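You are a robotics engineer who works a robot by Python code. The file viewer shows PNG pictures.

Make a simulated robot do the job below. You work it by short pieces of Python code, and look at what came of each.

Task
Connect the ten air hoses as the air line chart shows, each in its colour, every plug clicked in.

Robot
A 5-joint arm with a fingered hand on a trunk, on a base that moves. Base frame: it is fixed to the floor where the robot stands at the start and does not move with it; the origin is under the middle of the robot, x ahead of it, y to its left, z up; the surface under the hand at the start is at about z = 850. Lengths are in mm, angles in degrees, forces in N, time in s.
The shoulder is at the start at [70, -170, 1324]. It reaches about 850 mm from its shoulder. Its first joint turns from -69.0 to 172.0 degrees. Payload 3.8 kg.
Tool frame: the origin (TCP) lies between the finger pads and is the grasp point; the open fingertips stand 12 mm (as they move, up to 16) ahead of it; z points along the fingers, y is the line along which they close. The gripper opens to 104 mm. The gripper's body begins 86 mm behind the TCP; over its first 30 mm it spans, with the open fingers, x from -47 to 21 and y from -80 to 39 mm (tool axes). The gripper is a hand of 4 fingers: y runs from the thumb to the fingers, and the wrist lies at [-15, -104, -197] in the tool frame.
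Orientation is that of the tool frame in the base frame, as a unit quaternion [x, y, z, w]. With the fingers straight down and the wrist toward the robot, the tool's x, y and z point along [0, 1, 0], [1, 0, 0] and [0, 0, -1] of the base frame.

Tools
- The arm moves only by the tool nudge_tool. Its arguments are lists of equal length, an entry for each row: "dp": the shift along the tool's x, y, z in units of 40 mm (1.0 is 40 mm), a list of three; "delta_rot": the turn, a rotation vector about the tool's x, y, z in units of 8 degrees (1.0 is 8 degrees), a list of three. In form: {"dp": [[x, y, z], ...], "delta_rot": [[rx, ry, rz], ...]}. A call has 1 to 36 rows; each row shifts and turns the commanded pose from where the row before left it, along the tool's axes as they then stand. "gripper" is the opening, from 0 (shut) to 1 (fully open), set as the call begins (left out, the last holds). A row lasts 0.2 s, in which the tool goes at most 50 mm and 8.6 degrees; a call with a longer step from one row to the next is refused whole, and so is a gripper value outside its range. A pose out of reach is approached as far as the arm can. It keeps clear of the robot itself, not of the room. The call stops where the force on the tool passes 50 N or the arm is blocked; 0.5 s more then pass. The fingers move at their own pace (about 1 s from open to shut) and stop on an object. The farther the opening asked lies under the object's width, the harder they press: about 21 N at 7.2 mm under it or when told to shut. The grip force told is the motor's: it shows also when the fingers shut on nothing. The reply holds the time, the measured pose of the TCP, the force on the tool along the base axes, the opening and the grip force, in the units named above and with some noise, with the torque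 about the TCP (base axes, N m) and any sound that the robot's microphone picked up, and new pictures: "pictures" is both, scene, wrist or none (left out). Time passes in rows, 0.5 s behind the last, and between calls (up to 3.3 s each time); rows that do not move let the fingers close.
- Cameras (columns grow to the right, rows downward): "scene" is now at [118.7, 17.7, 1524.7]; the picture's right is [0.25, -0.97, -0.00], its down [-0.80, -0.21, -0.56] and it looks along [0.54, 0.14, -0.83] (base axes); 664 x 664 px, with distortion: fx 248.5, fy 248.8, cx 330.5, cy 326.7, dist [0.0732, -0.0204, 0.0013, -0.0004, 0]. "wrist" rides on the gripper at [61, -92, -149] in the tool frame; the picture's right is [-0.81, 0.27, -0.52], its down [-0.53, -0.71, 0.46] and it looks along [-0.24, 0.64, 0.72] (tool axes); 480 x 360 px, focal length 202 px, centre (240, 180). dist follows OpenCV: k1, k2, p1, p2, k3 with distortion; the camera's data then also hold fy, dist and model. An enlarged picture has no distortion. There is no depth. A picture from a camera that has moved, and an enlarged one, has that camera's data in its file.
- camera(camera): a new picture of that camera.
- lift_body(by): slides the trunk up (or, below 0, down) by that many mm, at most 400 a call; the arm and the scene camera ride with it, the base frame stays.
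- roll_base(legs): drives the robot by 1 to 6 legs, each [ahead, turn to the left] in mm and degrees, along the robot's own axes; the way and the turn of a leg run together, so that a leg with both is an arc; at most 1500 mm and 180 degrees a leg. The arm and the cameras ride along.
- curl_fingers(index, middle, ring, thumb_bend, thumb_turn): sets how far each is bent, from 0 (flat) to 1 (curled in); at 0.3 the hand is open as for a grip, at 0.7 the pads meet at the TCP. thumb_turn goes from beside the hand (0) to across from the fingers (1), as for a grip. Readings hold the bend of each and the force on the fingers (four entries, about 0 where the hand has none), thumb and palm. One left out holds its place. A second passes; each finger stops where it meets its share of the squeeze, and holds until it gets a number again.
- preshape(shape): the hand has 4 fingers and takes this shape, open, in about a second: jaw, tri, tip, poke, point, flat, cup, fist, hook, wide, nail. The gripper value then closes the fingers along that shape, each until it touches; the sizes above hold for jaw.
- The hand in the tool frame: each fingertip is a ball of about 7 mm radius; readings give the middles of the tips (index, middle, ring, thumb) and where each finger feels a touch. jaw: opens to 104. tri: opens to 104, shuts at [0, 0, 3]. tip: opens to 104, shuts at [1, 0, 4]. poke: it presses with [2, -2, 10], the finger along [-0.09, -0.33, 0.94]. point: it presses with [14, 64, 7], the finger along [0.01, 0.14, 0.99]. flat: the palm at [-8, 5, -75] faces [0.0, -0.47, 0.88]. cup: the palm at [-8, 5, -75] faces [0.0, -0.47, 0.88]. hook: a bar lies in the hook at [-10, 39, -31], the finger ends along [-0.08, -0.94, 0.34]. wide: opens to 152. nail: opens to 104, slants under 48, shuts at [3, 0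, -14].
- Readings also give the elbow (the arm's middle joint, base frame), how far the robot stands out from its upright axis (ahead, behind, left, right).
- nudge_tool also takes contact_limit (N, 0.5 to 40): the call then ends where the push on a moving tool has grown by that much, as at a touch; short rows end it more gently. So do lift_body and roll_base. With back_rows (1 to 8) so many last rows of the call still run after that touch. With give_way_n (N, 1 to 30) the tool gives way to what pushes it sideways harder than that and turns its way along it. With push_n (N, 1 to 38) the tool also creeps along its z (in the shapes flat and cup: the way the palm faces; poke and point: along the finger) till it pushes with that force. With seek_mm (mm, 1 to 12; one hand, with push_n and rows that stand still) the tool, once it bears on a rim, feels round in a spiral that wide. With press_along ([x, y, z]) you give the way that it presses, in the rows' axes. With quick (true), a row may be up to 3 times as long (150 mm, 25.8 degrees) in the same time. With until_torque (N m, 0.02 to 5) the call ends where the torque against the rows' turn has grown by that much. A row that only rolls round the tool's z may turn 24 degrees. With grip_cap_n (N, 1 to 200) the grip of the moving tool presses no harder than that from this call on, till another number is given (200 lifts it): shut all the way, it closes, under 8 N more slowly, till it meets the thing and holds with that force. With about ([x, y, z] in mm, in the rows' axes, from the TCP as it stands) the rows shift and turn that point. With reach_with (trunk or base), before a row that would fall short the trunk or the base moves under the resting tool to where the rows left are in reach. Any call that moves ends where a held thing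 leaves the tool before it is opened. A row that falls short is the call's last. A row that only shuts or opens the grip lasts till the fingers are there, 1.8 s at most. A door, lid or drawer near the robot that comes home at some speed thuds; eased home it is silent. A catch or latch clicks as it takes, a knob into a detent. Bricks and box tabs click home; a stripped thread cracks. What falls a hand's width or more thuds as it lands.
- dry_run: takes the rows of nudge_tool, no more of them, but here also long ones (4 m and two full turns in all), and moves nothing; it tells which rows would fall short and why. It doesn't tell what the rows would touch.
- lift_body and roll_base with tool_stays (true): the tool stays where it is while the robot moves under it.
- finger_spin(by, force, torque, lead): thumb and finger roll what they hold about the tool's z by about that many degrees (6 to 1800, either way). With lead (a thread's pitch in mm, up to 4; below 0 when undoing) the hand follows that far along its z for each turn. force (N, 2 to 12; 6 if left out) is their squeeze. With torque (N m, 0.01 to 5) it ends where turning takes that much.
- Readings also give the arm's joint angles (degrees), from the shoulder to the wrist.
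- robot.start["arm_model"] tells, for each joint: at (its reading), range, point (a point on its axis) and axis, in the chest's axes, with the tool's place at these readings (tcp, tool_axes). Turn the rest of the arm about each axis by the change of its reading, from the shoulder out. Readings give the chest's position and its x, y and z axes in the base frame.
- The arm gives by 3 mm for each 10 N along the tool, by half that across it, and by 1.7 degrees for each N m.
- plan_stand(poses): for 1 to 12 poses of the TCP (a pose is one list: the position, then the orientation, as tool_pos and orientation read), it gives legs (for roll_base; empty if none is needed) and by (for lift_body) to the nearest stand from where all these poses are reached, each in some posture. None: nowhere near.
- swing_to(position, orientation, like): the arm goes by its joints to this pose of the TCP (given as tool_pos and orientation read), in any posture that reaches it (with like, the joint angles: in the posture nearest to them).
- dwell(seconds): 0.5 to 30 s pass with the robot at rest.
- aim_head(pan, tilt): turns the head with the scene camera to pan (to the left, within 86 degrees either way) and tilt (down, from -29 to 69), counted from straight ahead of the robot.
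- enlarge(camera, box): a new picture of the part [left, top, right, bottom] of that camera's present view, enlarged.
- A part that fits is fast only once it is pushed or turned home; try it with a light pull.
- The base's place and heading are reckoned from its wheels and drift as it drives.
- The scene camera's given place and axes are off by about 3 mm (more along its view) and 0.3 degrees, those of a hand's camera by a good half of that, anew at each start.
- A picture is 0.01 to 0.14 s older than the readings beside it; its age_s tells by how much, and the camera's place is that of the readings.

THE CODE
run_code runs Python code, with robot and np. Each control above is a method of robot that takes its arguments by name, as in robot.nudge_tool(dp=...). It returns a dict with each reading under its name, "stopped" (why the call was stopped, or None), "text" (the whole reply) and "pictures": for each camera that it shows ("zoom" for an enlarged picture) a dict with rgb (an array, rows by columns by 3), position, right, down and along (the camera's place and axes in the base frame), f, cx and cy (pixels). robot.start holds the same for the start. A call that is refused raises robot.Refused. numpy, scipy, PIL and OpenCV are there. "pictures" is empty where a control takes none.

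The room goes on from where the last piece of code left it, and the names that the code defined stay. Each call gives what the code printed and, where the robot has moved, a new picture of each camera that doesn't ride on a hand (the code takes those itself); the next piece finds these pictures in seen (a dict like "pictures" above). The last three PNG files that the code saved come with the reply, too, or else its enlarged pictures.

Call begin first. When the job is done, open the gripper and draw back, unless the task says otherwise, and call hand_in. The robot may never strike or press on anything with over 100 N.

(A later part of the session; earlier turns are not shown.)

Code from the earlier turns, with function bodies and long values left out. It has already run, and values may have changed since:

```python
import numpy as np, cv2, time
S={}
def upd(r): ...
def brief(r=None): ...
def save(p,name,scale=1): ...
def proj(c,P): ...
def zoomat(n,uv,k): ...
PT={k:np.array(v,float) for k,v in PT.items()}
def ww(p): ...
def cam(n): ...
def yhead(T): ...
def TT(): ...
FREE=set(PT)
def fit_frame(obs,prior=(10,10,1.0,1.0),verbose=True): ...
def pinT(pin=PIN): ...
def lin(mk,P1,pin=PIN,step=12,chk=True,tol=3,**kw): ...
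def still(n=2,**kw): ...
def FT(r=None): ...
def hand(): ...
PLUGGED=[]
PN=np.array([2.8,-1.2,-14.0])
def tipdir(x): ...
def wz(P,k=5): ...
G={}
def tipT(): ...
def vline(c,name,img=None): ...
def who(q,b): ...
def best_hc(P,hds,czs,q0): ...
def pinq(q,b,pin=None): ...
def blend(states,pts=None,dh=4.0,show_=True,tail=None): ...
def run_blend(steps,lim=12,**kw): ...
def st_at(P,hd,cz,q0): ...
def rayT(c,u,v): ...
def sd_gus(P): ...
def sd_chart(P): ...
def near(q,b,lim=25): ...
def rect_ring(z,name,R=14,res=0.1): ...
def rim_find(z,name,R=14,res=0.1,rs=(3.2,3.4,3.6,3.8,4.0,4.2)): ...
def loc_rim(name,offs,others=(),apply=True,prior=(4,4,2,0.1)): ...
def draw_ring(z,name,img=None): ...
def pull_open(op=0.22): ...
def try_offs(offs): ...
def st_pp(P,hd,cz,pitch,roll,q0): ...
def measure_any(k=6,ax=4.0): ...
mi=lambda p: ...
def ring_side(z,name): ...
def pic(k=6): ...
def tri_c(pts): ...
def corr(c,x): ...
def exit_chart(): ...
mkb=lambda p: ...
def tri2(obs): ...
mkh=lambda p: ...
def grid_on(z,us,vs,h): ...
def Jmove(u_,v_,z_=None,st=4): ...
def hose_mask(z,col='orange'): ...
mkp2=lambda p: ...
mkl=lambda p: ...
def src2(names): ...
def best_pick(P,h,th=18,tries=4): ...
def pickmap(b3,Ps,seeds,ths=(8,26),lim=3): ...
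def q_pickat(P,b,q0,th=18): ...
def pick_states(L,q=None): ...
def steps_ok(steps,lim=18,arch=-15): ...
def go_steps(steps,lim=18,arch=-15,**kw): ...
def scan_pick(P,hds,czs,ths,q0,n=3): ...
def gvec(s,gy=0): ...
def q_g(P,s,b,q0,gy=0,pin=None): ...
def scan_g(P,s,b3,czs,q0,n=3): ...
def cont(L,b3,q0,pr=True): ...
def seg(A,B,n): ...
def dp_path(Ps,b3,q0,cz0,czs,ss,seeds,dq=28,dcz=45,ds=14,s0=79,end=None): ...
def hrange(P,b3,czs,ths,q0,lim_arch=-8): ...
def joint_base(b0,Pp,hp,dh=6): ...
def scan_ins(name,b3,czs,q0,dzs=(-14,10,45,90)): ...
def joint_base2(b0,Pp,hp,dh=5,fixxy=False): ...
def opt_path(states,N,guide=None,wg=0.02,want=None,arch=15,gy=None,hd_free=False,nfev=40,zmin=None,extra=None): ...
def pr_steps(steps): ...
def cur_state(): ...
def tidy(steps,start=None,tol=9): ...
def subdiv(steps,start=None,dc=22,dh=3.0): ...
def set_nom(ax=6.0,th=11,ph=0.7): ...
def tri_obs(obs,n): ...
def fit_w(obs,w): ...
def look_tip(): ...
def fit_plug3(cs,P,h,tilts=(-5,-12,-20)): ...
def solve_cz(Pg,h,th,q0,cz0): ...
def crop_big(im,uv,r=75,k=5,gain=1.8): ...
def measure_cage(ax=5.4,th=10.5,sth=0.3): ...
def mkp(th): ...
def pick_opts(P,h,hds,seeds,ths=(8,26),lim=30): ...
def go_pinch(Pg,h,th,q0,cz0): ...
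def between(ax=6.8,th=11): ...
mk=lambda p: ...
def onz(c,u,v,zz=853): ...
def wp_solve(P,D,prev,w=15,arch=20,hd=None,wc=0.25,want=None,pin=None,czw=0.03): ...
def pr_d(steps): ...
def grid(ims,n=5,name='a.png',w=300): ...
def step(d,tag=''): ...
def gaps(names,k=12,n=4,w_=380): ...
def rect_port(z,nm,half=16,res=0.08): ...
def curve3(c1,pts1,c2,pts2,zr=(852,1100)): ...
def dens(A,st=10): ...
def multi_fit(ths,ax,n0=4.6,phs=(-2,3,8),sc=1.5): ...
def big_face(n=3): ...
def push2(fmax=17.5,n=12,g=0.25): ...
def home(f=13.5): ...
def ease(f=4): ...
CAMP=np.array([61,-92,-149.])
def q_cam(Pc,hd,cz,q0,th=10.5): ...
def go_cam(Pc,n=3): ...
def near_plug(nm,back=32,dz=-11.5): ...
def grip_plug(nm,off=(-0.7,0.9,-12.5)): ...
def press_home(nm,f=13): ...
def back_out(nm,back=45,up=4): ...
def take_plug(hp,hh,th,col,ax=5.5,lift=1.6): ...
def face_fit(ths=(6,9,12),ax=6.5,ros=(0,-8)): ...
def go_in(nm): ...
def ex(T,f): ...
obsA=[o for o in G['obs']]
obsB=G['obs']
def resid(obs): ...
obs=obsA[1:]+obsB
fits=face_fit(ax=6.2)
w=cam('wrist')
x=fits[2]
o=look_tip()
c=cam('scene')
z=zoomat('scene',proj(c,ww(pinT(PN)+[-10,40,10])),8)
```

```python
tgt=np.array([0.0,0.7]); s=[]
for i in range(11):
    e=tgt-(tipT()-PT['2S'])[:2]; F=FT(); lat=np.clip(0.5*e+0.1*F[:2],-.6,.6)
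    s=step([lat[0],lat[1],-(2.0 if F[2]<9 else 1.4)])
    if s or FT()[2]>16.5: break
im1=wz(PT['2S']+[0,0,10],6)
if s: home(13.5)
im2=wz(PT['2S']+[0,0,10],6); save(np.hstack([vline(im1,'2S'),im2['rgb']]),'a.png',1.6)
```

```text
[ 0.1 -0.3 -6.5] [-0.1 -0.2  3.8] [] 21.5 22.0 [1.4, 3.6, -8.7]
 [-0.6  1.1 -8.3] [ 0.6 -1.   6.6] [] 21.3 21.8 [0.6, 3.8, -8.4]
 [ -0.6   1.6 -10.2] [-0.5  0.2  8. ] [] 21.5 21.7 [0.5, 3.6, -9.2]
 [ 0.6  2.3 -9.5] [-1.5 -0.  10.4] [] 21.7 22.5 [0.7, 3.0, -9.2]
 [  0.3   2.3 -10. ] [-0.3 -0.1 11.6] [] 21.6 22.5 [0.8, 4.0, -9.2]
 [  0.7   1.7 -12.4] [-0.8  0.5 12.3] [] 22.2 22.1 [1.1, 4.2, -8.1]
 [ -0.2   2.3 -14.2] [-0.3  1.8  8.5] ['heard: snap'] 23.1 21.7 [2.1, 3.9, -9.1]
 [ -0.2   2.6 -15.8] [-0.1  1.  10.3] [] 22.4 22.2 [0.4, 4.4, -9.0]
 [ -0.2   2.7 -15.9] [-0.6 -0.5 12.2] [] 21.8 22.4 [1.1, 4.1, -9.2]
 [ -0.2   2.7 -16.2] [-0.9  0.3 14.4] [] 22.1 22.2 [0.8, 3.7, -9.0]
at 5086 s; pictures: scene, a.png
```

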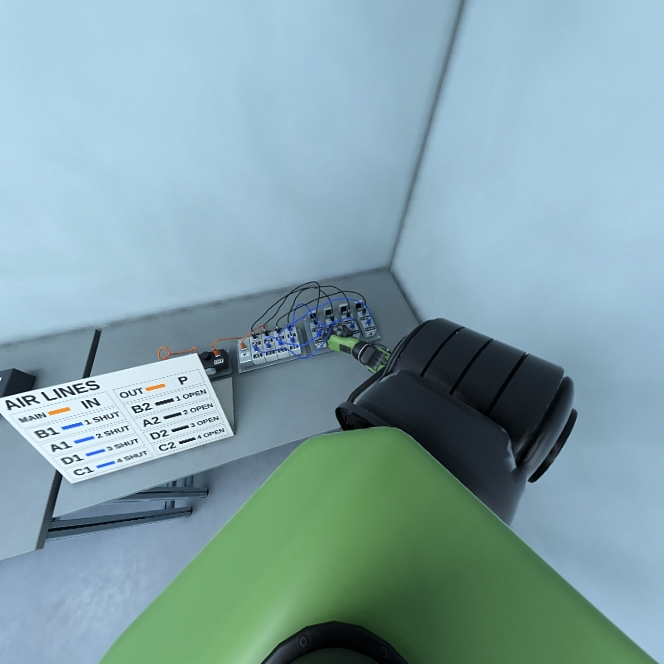

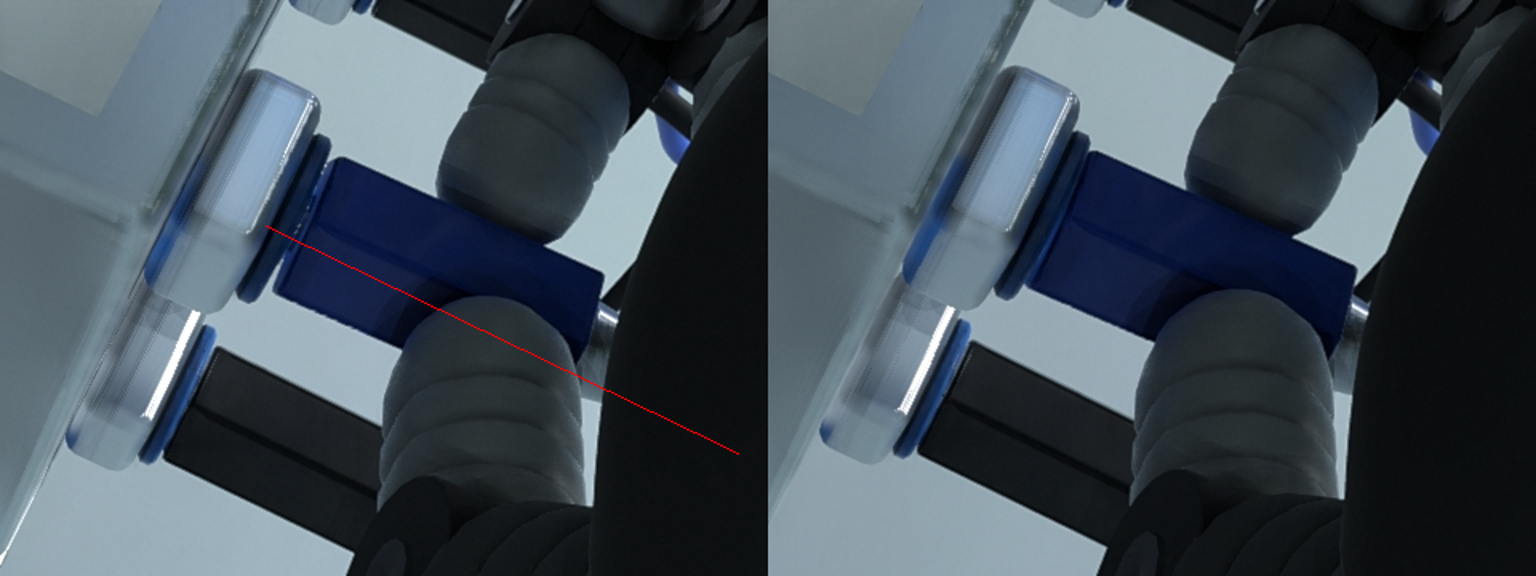

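```python
ease(); still(5,gripper=0.2); print(FT(),tipT()-PT['2S']); PLUGGED.append('2S'); FREE.discard('2S')
outs=try_offs([(-6,0,1),(-18,-1,2),(-32,-10,3),(-50,-40,5),(-70,-70,12)])
for P in outs[:3]:
    lin(mi,P,pin=G['tip'],chk=False,contact_limit=2.0,step=4)
    if S['r']['stopped']: brief(); break
still(2); print(FT()); w=cam('wrist'); save(w['rgb'],'b.png',1.8)
c=cam('scene'); z=zoomat('scene',proj(c,ww(pinT(PN)+[0,40,10])),8); save(z['rgb'],'a.png',1.3)
```

```text
[ -0.4   2.5 -16.1] [-0.4 -0.2 10.9] [] 22.3 22.3 [1.4, 3.7, -9.0]
 [ -0.5   2.1 -15.9] [-0.5  1.7  5.3] [] 23.0 21.6 [1.5, 4.5, -8.7]
 [ -0.4   1.8 -15.7] [-1.3  2.4  4. ] [] 23.9 21.2 [1.8, 4.1, -9.0]
 [ -1.    0.3 -15.4] [-0.3  3.   1.4] [] 23.8 20.5 [2.3, 3.5, -9.4]
[0.09 0.6  0.67] [ -1.61  -0.11 -15.57]
(-6, 0, 1) [ 633. -515.  896.] [-18.  26.  69.  29. -59.] e 0.0 yh 86 {'hand-table': 36, 'hand-blocks': 1} -18 ['b:[3, -14, -13] [630, -528, 929] 1', 'b:[3, 14, -13] [632, -500, 928] 4', 'b:[-10, 5, -28] [619, -507, 944] 8']
(-18, -1, 2) [ 621. -515.  897.] [-19.  26.  70.  29. -59.] e 0.0 yh 87 {'hand-table': 37, 'hand-blocks': 11} -5 ['b:[3, -14, -13] [618, -528, 930] 11']
(-32, -10, 3) [ 607. -523.  898.] [-22.  27.  71.  31. -58.] e 0.0 yh 89 {'hand-table': 38, 'hand-blocks': 20} 10 []
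(-50, -40, 5) [ 586. -552.  900.] [-26.  31.  70.  37. -56.] e 0.0 yh 92 {'hand-table': 40, 'hand-blocks': 34} 30 []
(-70, -70, 12) [ 564. -580.  907.] [-30.  34.  69.  44. -54.] e 0.0 yh 96 {} 51 []
[-0.03 -0.25  0.07]
at 5095 s; pictures: scene, b.png, a.png
```

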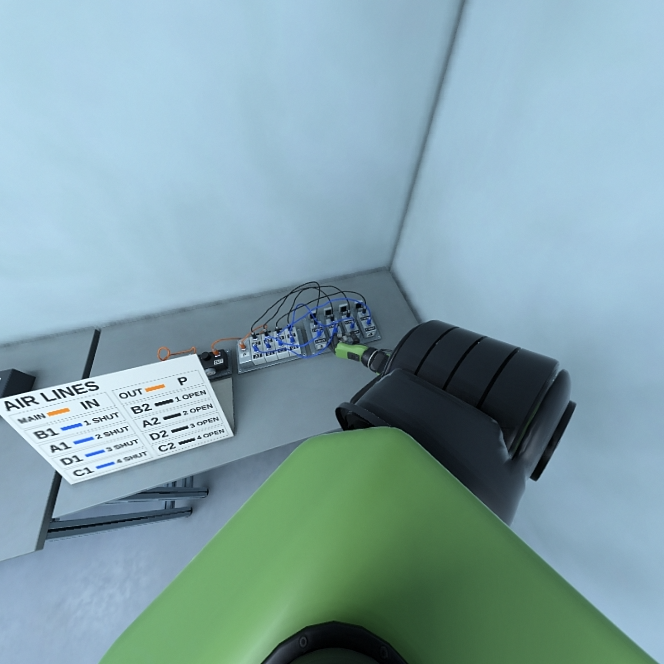

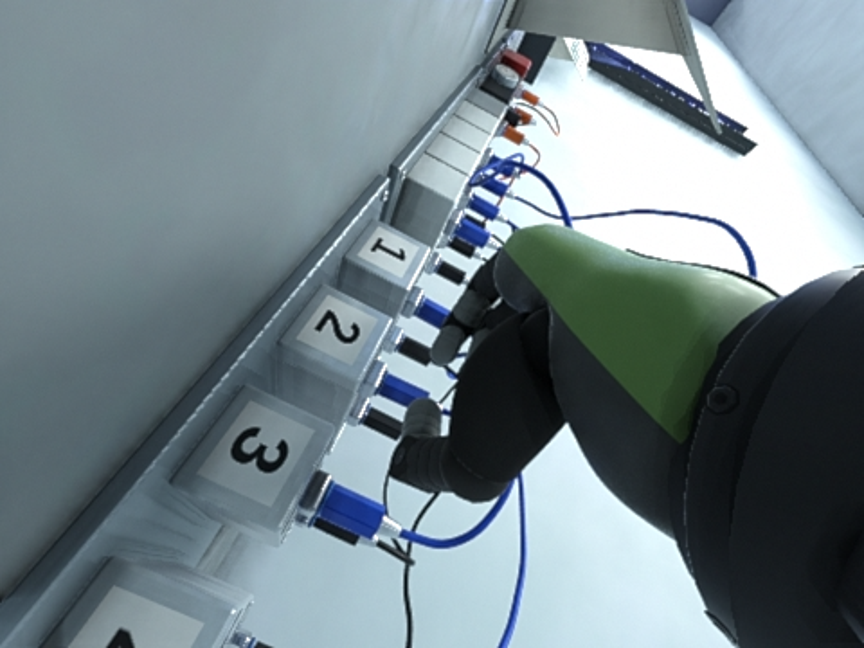

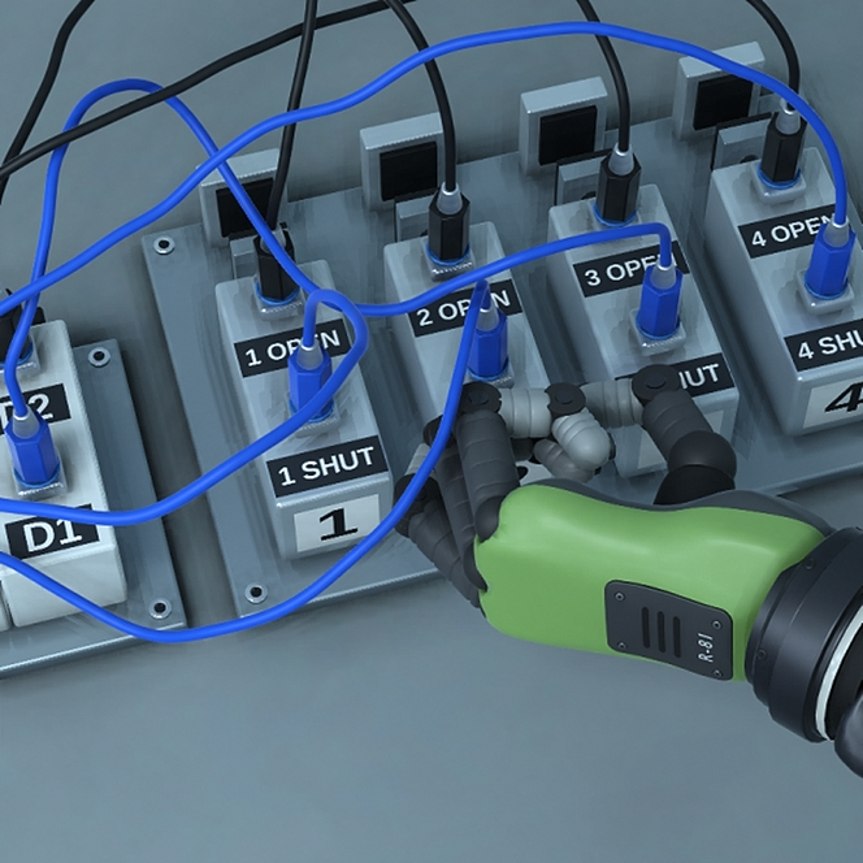

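```python
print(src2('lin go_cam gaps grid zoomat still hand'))
print(outs)
print(G.keys())
brief()
```

```text
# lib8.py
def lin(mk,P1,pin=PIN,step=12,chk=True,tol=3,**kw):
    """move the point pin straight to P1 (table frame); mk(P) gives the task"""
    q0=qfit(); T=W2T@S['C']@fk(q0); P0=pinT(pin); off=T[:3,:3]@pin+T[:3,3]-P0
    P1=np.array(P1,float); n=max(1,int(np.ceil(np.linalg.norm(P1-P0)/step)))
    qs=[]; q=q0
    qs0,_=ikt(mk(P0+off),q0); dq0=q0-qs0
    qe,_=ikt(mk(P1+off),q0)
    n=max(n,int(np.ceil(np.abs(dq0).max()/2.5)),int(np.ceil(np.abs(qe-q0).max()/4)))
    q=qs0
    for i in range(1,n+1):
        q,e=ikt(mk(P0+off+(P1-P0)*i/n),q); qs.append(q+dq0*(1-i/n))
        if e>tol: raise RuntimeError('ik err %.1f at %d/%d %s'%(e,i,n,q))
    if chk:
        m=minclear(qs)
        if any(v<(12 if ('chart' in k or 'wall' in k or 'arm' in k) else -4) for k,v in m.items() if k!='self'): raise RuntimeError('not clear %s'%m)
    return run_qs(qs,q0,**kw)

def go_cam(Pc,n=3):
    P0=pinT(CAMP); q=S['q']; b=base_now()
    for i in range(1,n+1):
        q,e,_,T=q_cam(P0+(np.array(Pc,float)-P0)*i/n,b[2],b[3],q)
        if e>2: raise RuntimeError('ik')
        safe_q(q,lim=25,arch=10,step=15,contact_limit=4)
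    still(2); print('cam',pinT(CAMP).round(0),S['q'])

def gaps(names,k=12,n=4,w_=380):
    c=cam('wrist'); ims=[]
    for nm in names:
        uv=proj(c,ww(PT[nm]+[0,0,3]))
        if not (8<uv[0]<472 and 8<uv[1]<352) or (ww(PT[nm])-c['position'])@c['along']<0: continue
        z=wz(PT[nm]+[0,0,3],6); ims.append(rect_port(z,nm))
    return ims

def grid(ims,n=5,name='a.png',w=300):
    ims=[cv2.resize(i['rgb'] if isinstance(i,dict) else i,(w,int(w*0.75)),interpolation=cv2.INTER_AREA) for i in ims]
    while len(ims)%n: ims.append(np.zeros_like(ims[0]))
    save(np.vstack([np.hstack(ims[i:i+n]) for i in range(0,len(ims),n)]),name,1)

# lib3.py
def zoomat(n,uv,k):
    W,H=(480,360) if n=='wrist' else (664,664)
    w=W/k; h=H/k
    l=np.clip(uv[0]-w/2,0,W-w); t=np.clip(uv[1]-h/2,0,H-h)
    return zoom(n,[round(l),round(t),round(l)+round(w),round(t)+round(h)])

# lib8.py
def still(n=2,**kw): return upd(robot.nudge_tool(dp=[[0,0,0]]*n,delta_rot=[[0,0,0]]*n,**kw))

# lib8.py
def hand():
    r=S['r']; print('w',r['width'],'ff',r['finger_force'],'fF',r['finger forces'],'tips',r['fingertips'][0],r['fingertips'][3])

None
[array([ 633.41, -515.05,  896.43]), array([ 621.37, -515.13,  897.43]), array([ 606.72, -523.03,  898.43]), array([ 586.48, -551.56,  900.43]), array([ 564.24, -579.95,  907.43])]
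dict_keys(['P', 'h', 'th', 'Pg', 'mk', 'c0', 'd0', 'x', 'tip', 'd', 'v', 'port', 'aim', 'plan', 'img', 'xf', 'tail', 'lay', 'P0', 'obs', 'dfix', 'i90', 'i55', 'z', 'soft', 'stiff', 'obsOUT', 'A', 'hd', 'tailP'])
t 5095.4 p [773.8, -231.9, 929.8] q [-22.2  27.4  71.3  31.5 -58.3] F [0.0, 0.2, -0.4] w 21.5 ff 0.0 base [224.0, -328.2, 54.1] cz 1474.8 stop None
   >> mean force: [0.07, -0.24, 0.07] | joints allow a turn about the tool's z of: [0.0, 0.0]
at 5095 s; pictures: none, as the robot has not moved
```

```python
print(pinT(G['tip']).round(1))
c=cam('wrist'); save(c['rgb'],'a.png',2)
c2=cam('scene'); save(c2['rgb'],'b.png',1.5)
```

```text
[ 604.9 -524.9  898.6]
at 5095 s; pictures: a.png, b.png
```

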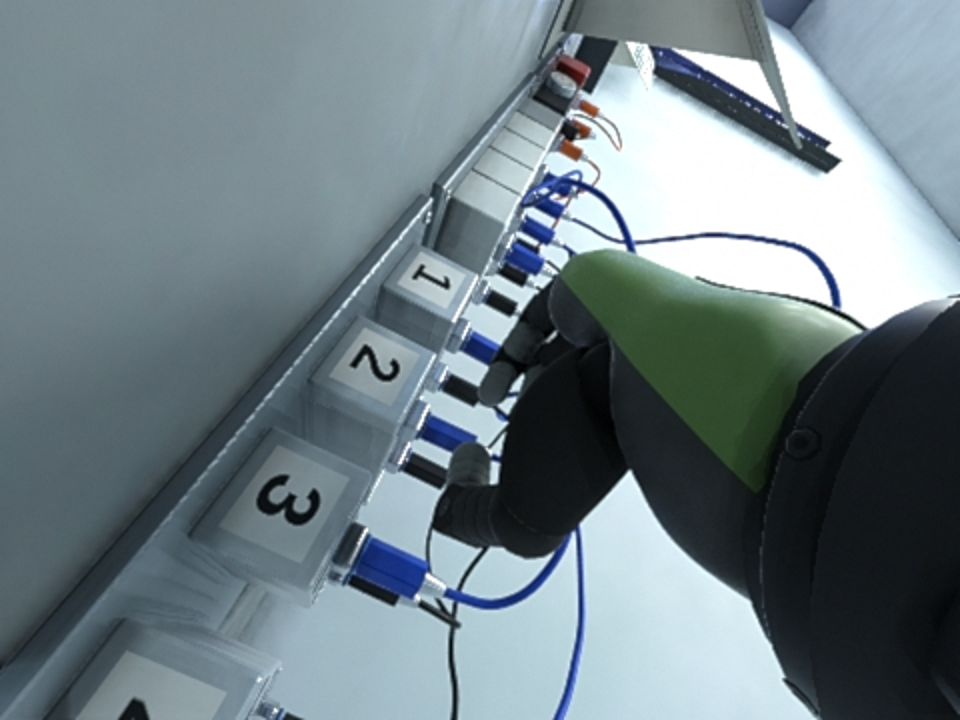

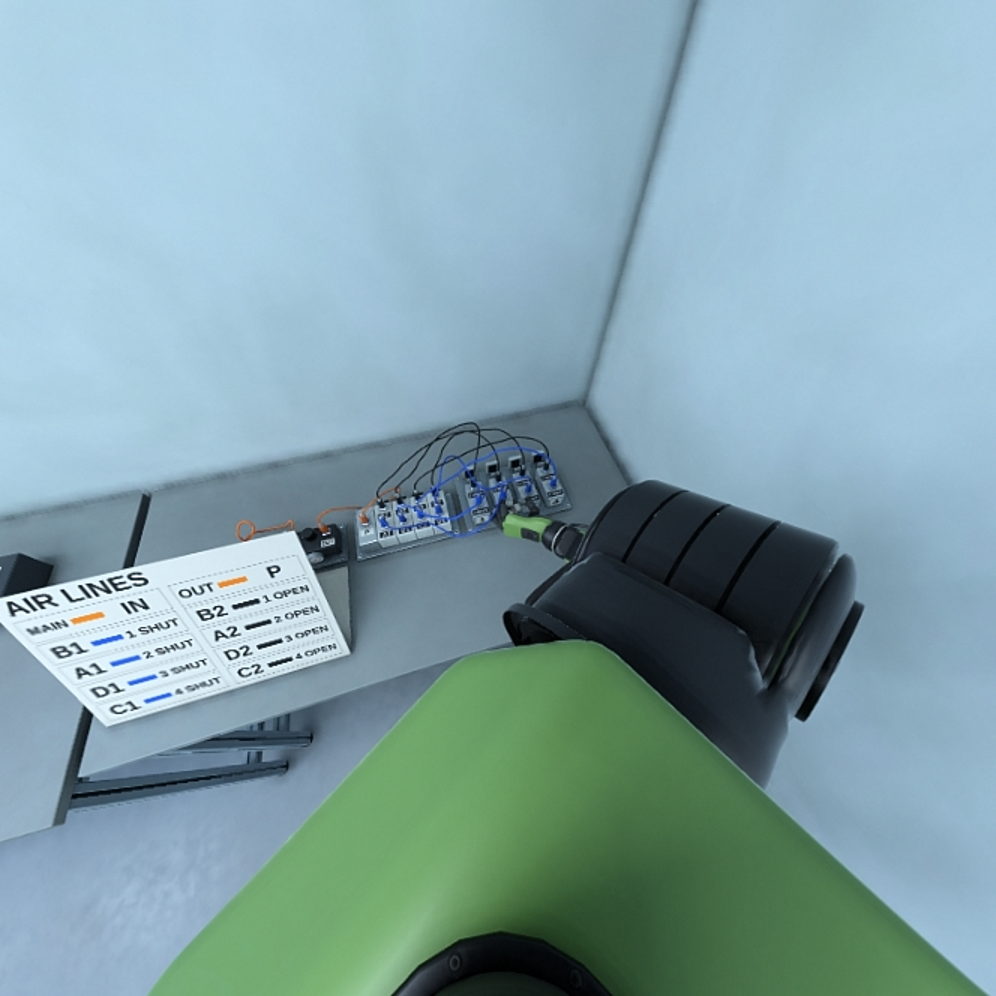

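```python
lin(mi,outs[3],pin=G['tip'],chk=False,contact_limit=2,step=4); still(2); brief(); hand()
print(pinT(G['tip']).round(1))
c2=cam('scene'); uv=proj(c2,ww(np.array([610,-480,915.]))); z=zoomat('scene',uv,5); save(z['rgb'],'b.png',1.3)
c=cam('wrist'); save(c['rgb'],'a.png',2)
```

```text
t 5098.1 p [768.9, -262.1, 931.5] q [-25.7  30.4  70.1  37.2 -56.5] F [0.0, -0.2, 0.1] w 21.5 ff 0.1 base [224.0, -328.2, 54.1] cz 1474.8 stop None
   >> mean force: [0.16, 0.28, -0.07] | joints allow a turn about the tool's z of: [0.0, 0.0]
w 21.5 ff 0.1 fF [0.0, 0.0, 0.1, 0.0, 0.0, 0.0] tips [2.6, 18.1, -14.2] [2.4, -18.9, -15.0]
[ 588.4 -551.   900.3]
at 5098 s; pictures: scene, b.png, a.png
```

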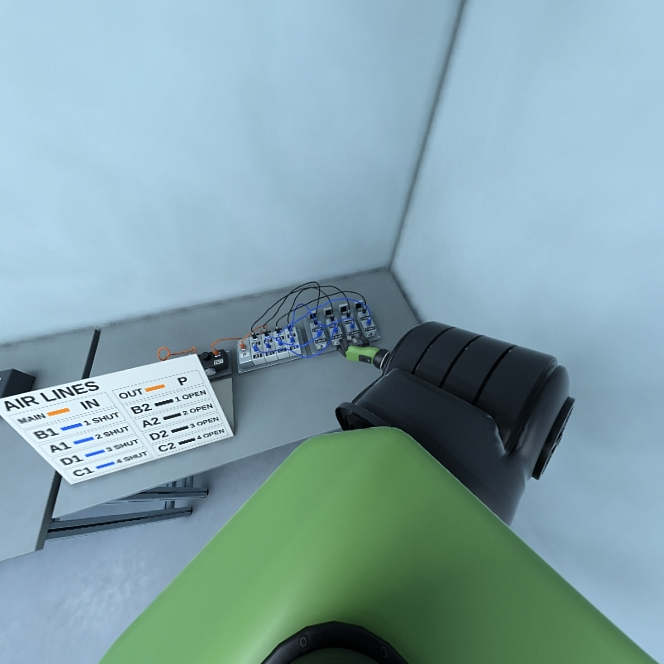

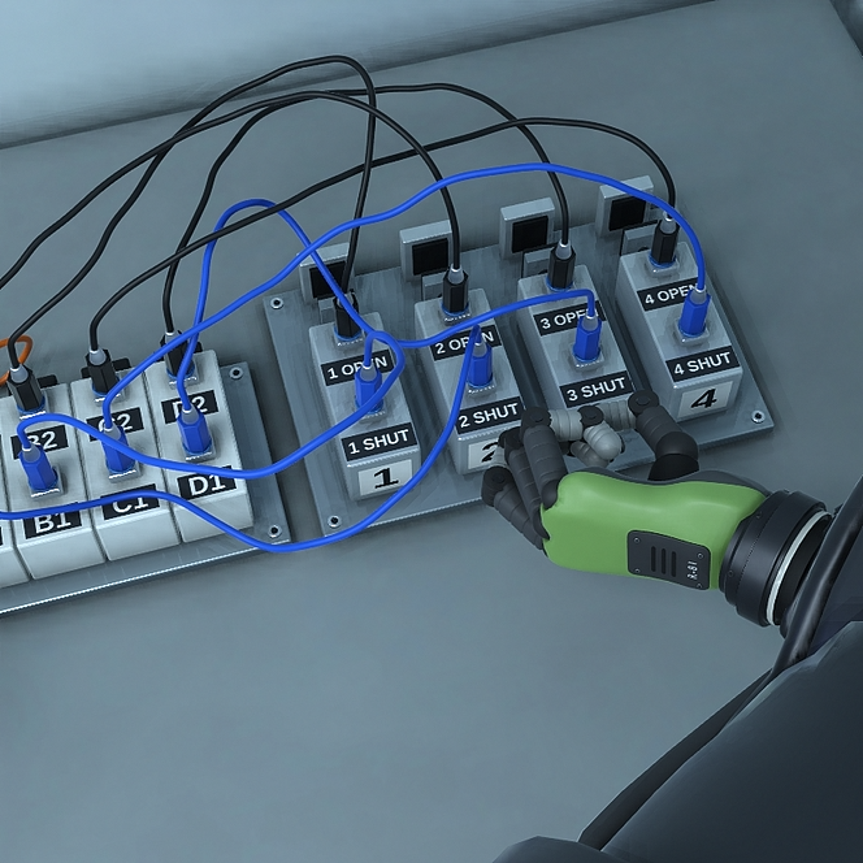

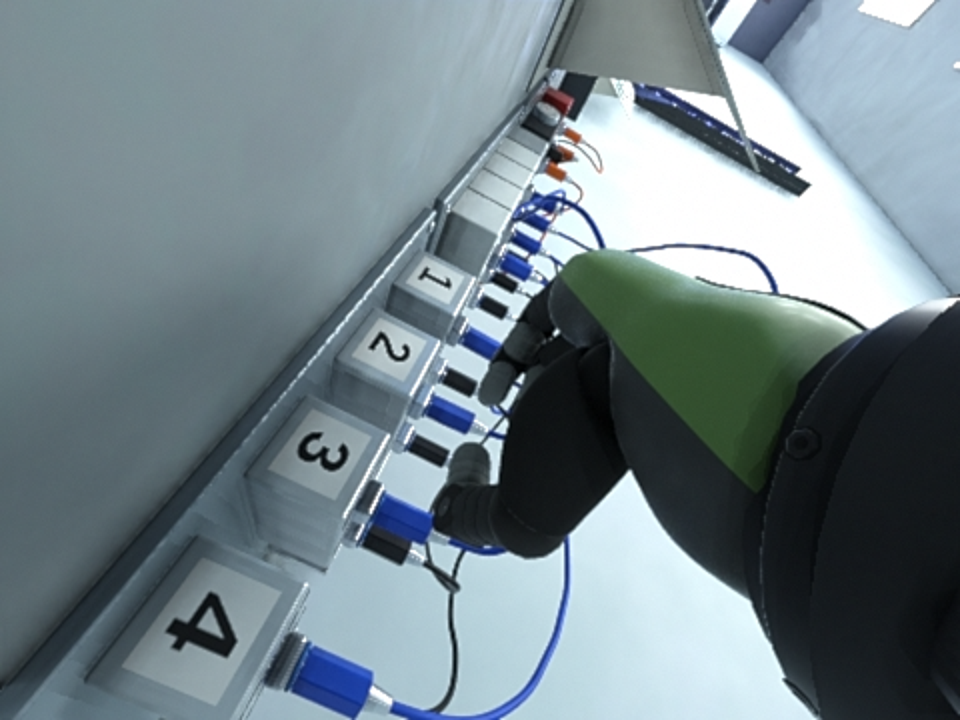

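```python
lin(mi,outs[4],pin=G['tip'],chk=False,contact_limit=2,step=5); still(2); brief()
print(pinT(G['tip']).round(1), pinT(CAMP).round(0))
ims=gaps(['A1','B1','C1','D1','1S','2S','3S','4S','1O','2O','3O','4O']); print(len(ims)); grid(ims,n=4,w=400)
c2=cam('scene'); uv=proj(c2,ww(np.array([660,-420,925.]))); z=zoomat('scene',uv,4); save(z['rgb'],'b.png',1.6)
```

```text
t 5100.6 p [755.7, -297.5, 938.6] q [-30.4  34.   69.1  44.2 -54.7] F [0.0, 0.7, 0.0] w 21.5 ff 0.1 base [224.0, -328.2, 54.1] cz 1474.8 stop None
   >> mean force: [-0.19, 0.2, 0.09] | joints allow a turn about the tool's z of: [0.0, 0.0]
[ 562.2 -578.7  907.3] [ 424. -685.  913.]
12
at 5101 s; pictures: scene, a.png, b.png
```

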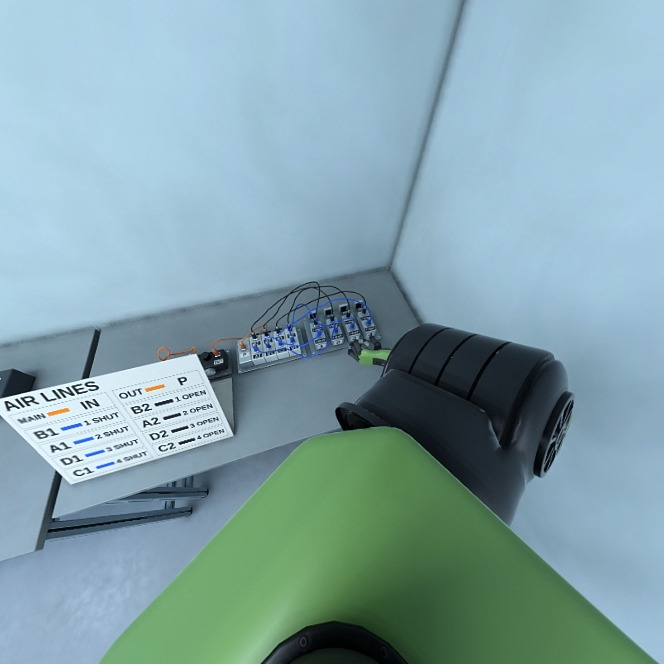

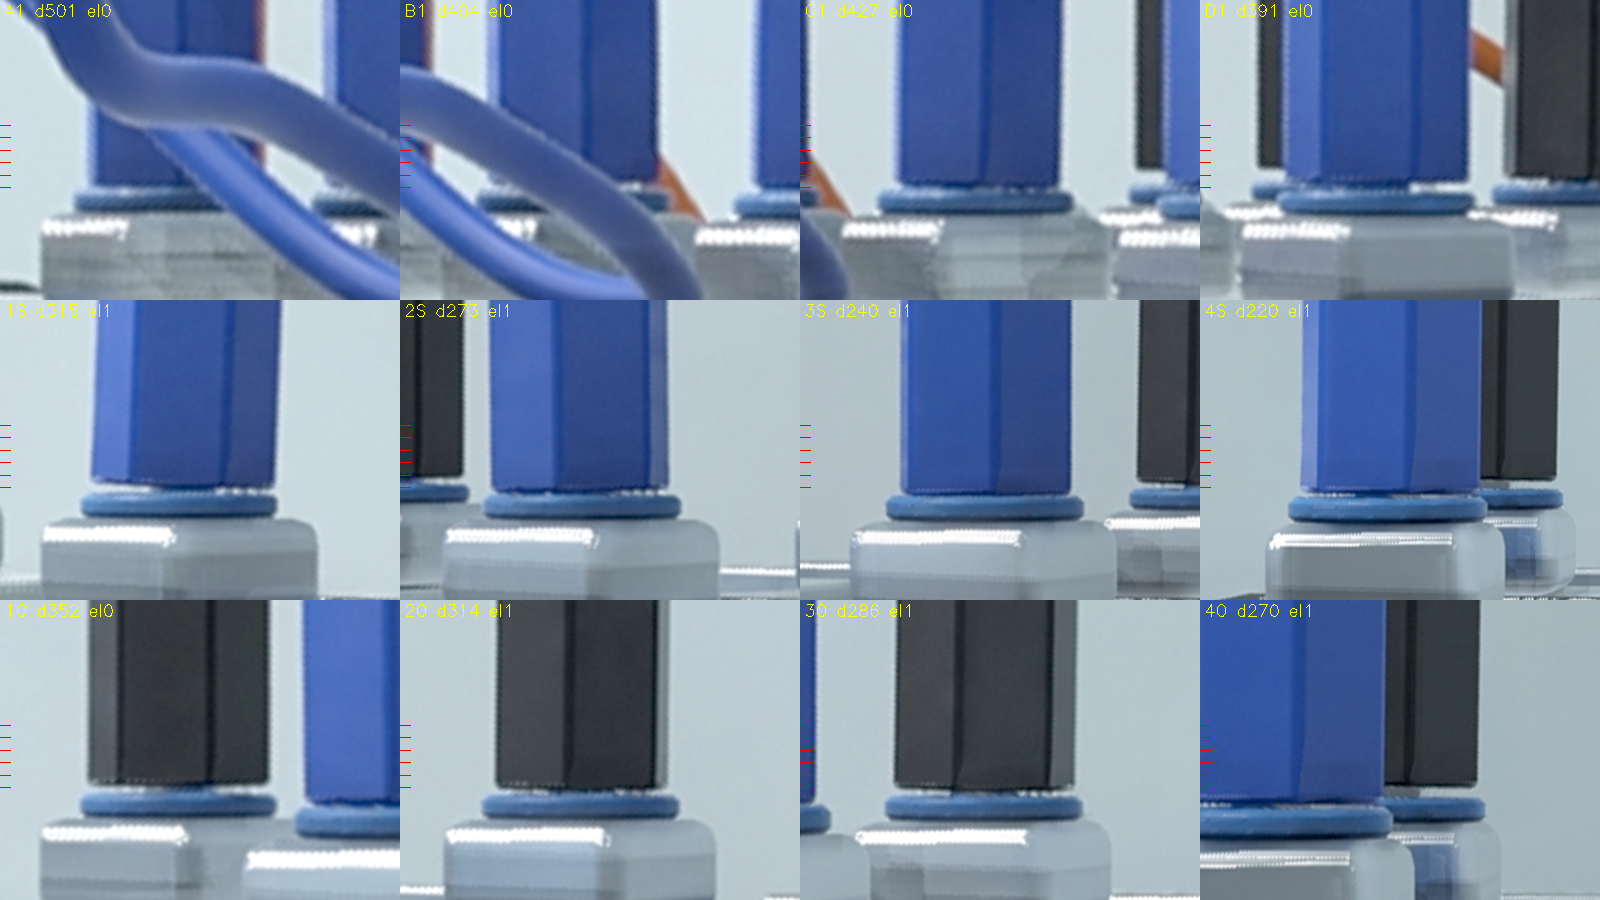

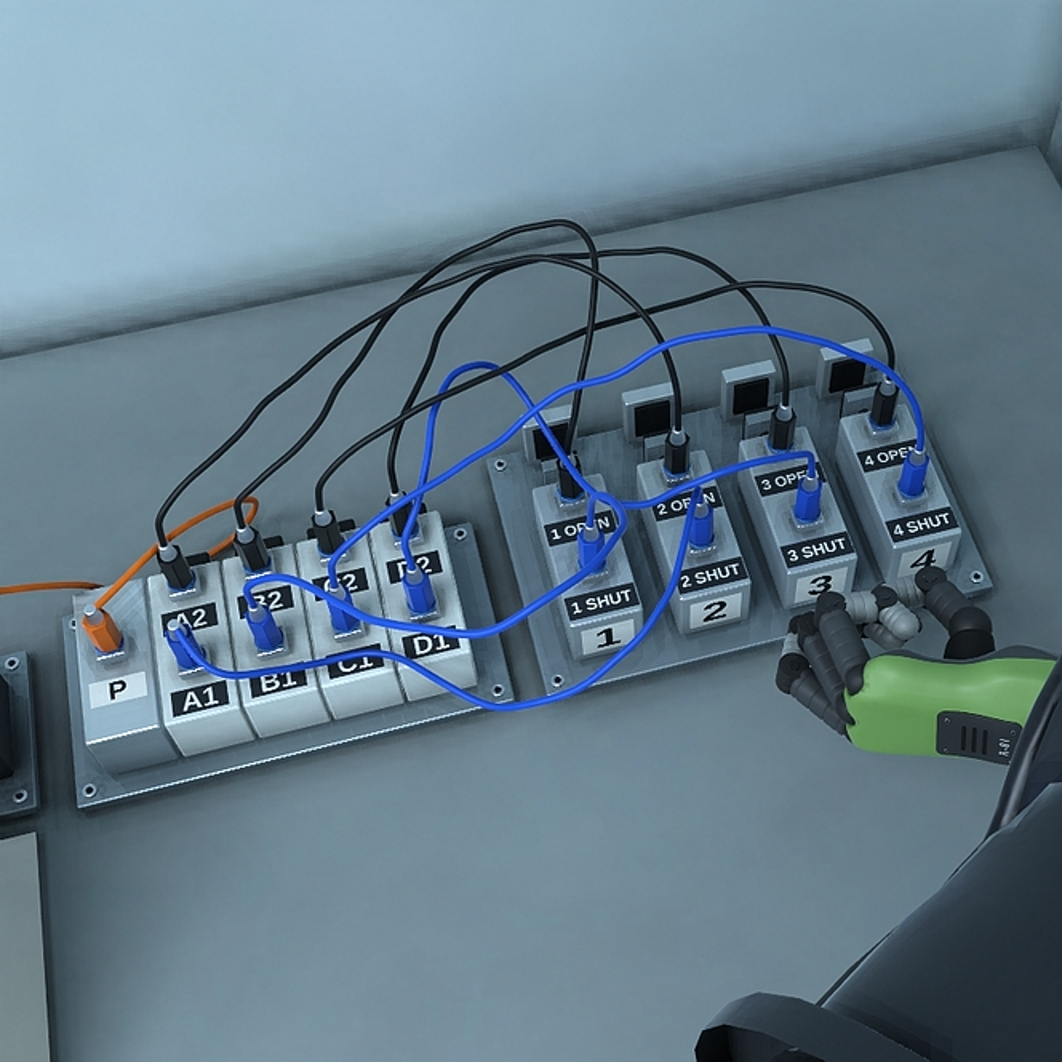

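```python
nm=['1S','2S','1O','4O']
i0=gaps(nm)
for k in range(3): upd(robot.dwell(seconds=30))
i1=gaps(nm)
grid(i0+i1,n=4,w=400)
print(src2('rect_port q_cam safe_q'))
```

```text
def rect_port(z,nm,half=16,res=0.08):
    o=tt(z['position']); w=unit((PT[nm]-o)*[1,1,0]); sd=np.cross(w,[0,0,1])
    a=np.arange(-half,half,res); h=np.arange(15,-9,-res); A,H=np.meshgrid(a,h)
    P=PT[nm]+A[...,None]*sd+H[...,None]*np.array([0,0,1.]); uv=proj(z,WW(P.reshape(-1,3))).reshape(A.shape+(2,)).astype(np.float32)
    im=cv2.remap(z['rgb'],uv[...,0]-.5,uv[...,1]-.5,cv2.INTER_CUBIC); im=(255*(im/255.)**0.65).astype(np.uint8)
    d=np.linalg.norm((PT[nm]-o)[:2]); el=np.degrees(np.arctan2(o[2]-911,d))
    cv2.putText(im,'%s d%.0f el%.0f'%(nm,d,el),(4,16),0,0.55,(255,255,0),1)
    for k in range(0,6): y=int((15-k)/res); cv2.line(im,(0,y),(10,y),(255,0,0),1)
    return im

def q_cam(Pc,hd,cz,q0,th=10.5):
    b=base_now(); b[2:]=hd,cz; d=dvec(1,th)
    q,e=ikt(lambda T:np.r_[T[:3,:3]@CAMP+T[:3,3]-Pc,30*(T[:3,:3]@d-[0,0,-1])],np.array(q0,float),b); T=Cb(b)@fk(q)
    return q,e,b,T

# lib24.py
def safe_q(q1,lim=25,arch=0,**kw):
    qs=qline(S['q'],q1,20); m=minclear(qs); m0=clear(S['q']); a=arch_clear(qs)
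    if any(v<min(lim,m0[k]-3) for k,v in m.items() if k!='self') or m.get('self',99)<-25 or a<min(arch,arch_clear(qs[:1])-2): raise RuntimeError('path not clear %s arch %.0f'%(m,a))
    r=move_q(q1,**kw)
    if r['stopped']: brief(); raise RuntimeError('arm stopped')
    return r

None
at 5191 s; pictures: scene, a.png
```

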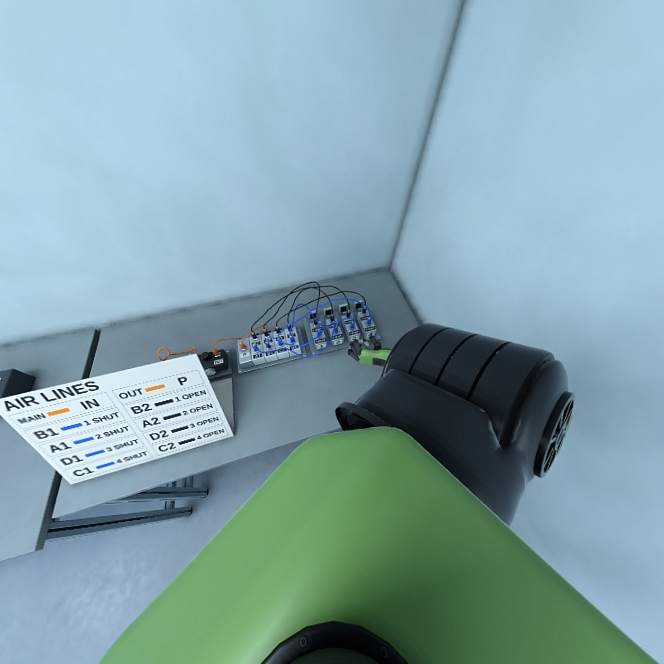

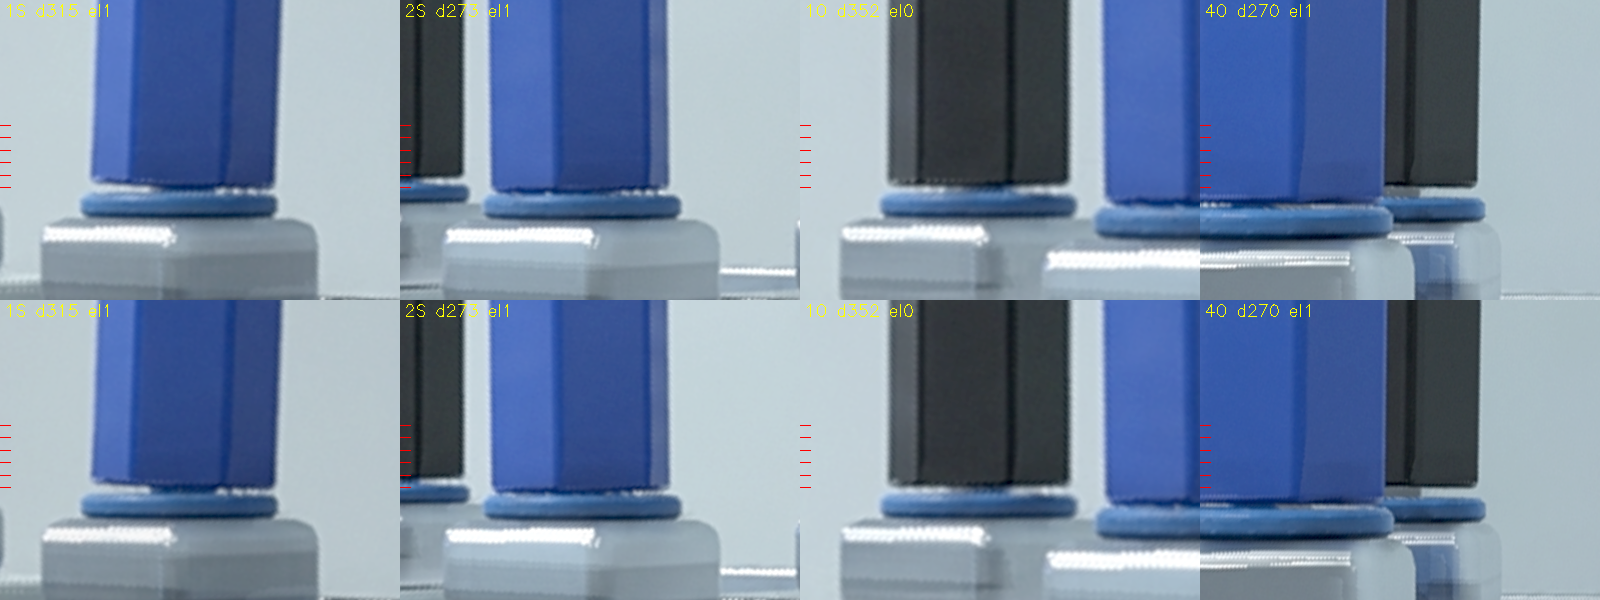

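```python
ims=gaps(['A2','B2','C2','D2','P','OUT','IN','MAIN']); print(len(ims)); grid(ims,n=4,w=400)
print({k:v.round(0) for k,v in PT.items()})
```

```text
8
{'OUT': array([ 660., -102.,  911.]), 'P': array([ 662., -188.,  911.]), 'A1': array([ 641., -230.,  911.]), 'A2': array([ 691., -230.,  911.]), 'B1': array([ 641., -272.,  911.]), 'B2': array([ 691., -272.,  911.]), 'C1': array([ 641., -314.,  911.]), 'C2': array([ 691., -314.,  911.]), 'D1': array([ 641., -356.,  911.]), 'D2': array([ 691., -356.,  911.]), '1S': array([ 641., -452.,  911.]), '1O': array([ 691., -452.,  911.]), '2S': array([ 641., -515.,  911.]), '2O': array([ 691., -515.,  911.]), '3S': array([ 641., -578.,  911.]), '3O': array([ 691., -578.,  911.]), '4S': array([ 641., -641.,  911.]), '4O': array([ 691., -641.,  911.]), 'IN': array([660., -32., 911.]), 'MAIN': array([660.,  48., 911.])}
at 5191 s; pictures: a.png
```

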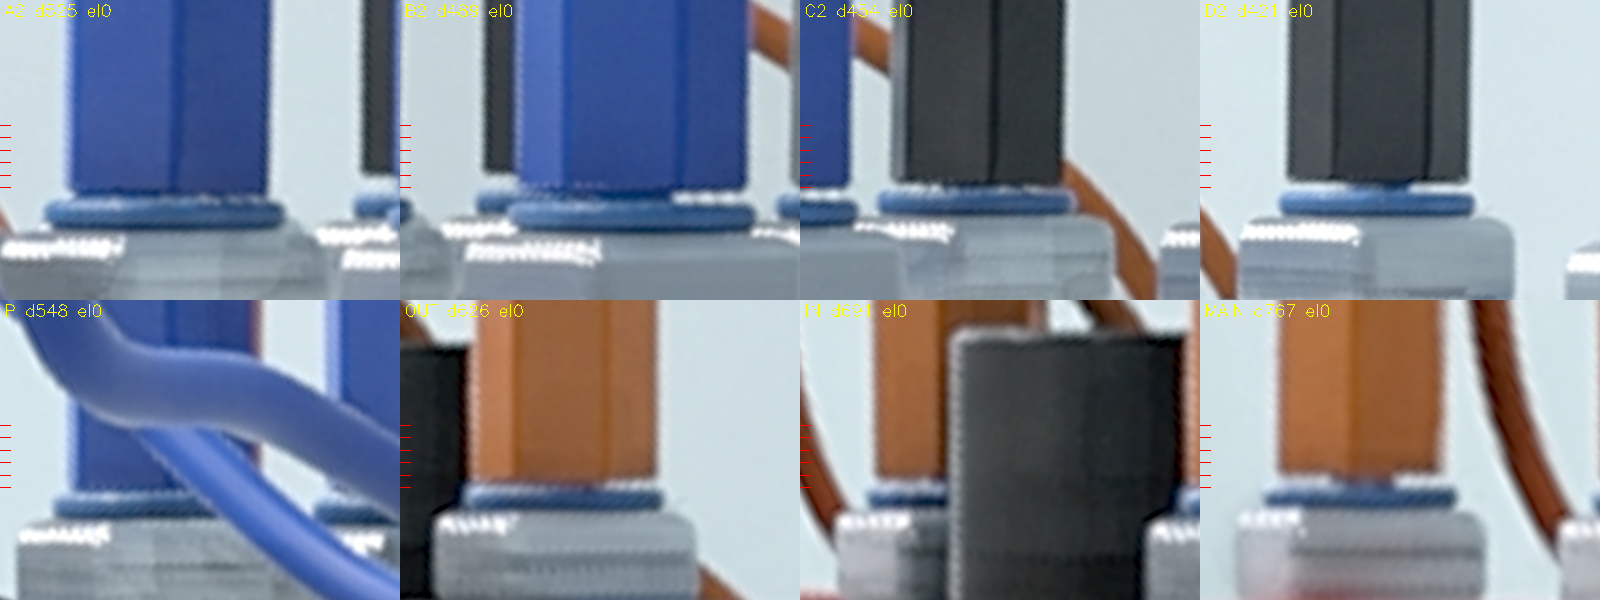

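```python
go_cam([390,-680,915],1)
go_cam([390,-622,915],2)
print(pinT(G['tip']).round(0))
ims=gaps(['A2','B2','C2','D2','P','OUT','IN','MAIN','A1','B1','C1','D1']); print(len(ims)); grid(ims,n=4,w=400)
```

```text
cam [ 391. -680.  917.] [-35.7  32.9  73.7  47.3 -57.3]
cam [ 390. -620.  915.] [-33.6  27.3  80.1  37.7 -60.5]
[ 530. -516.  916.]
12
at 5197 s; pictures: scene, a.png
```

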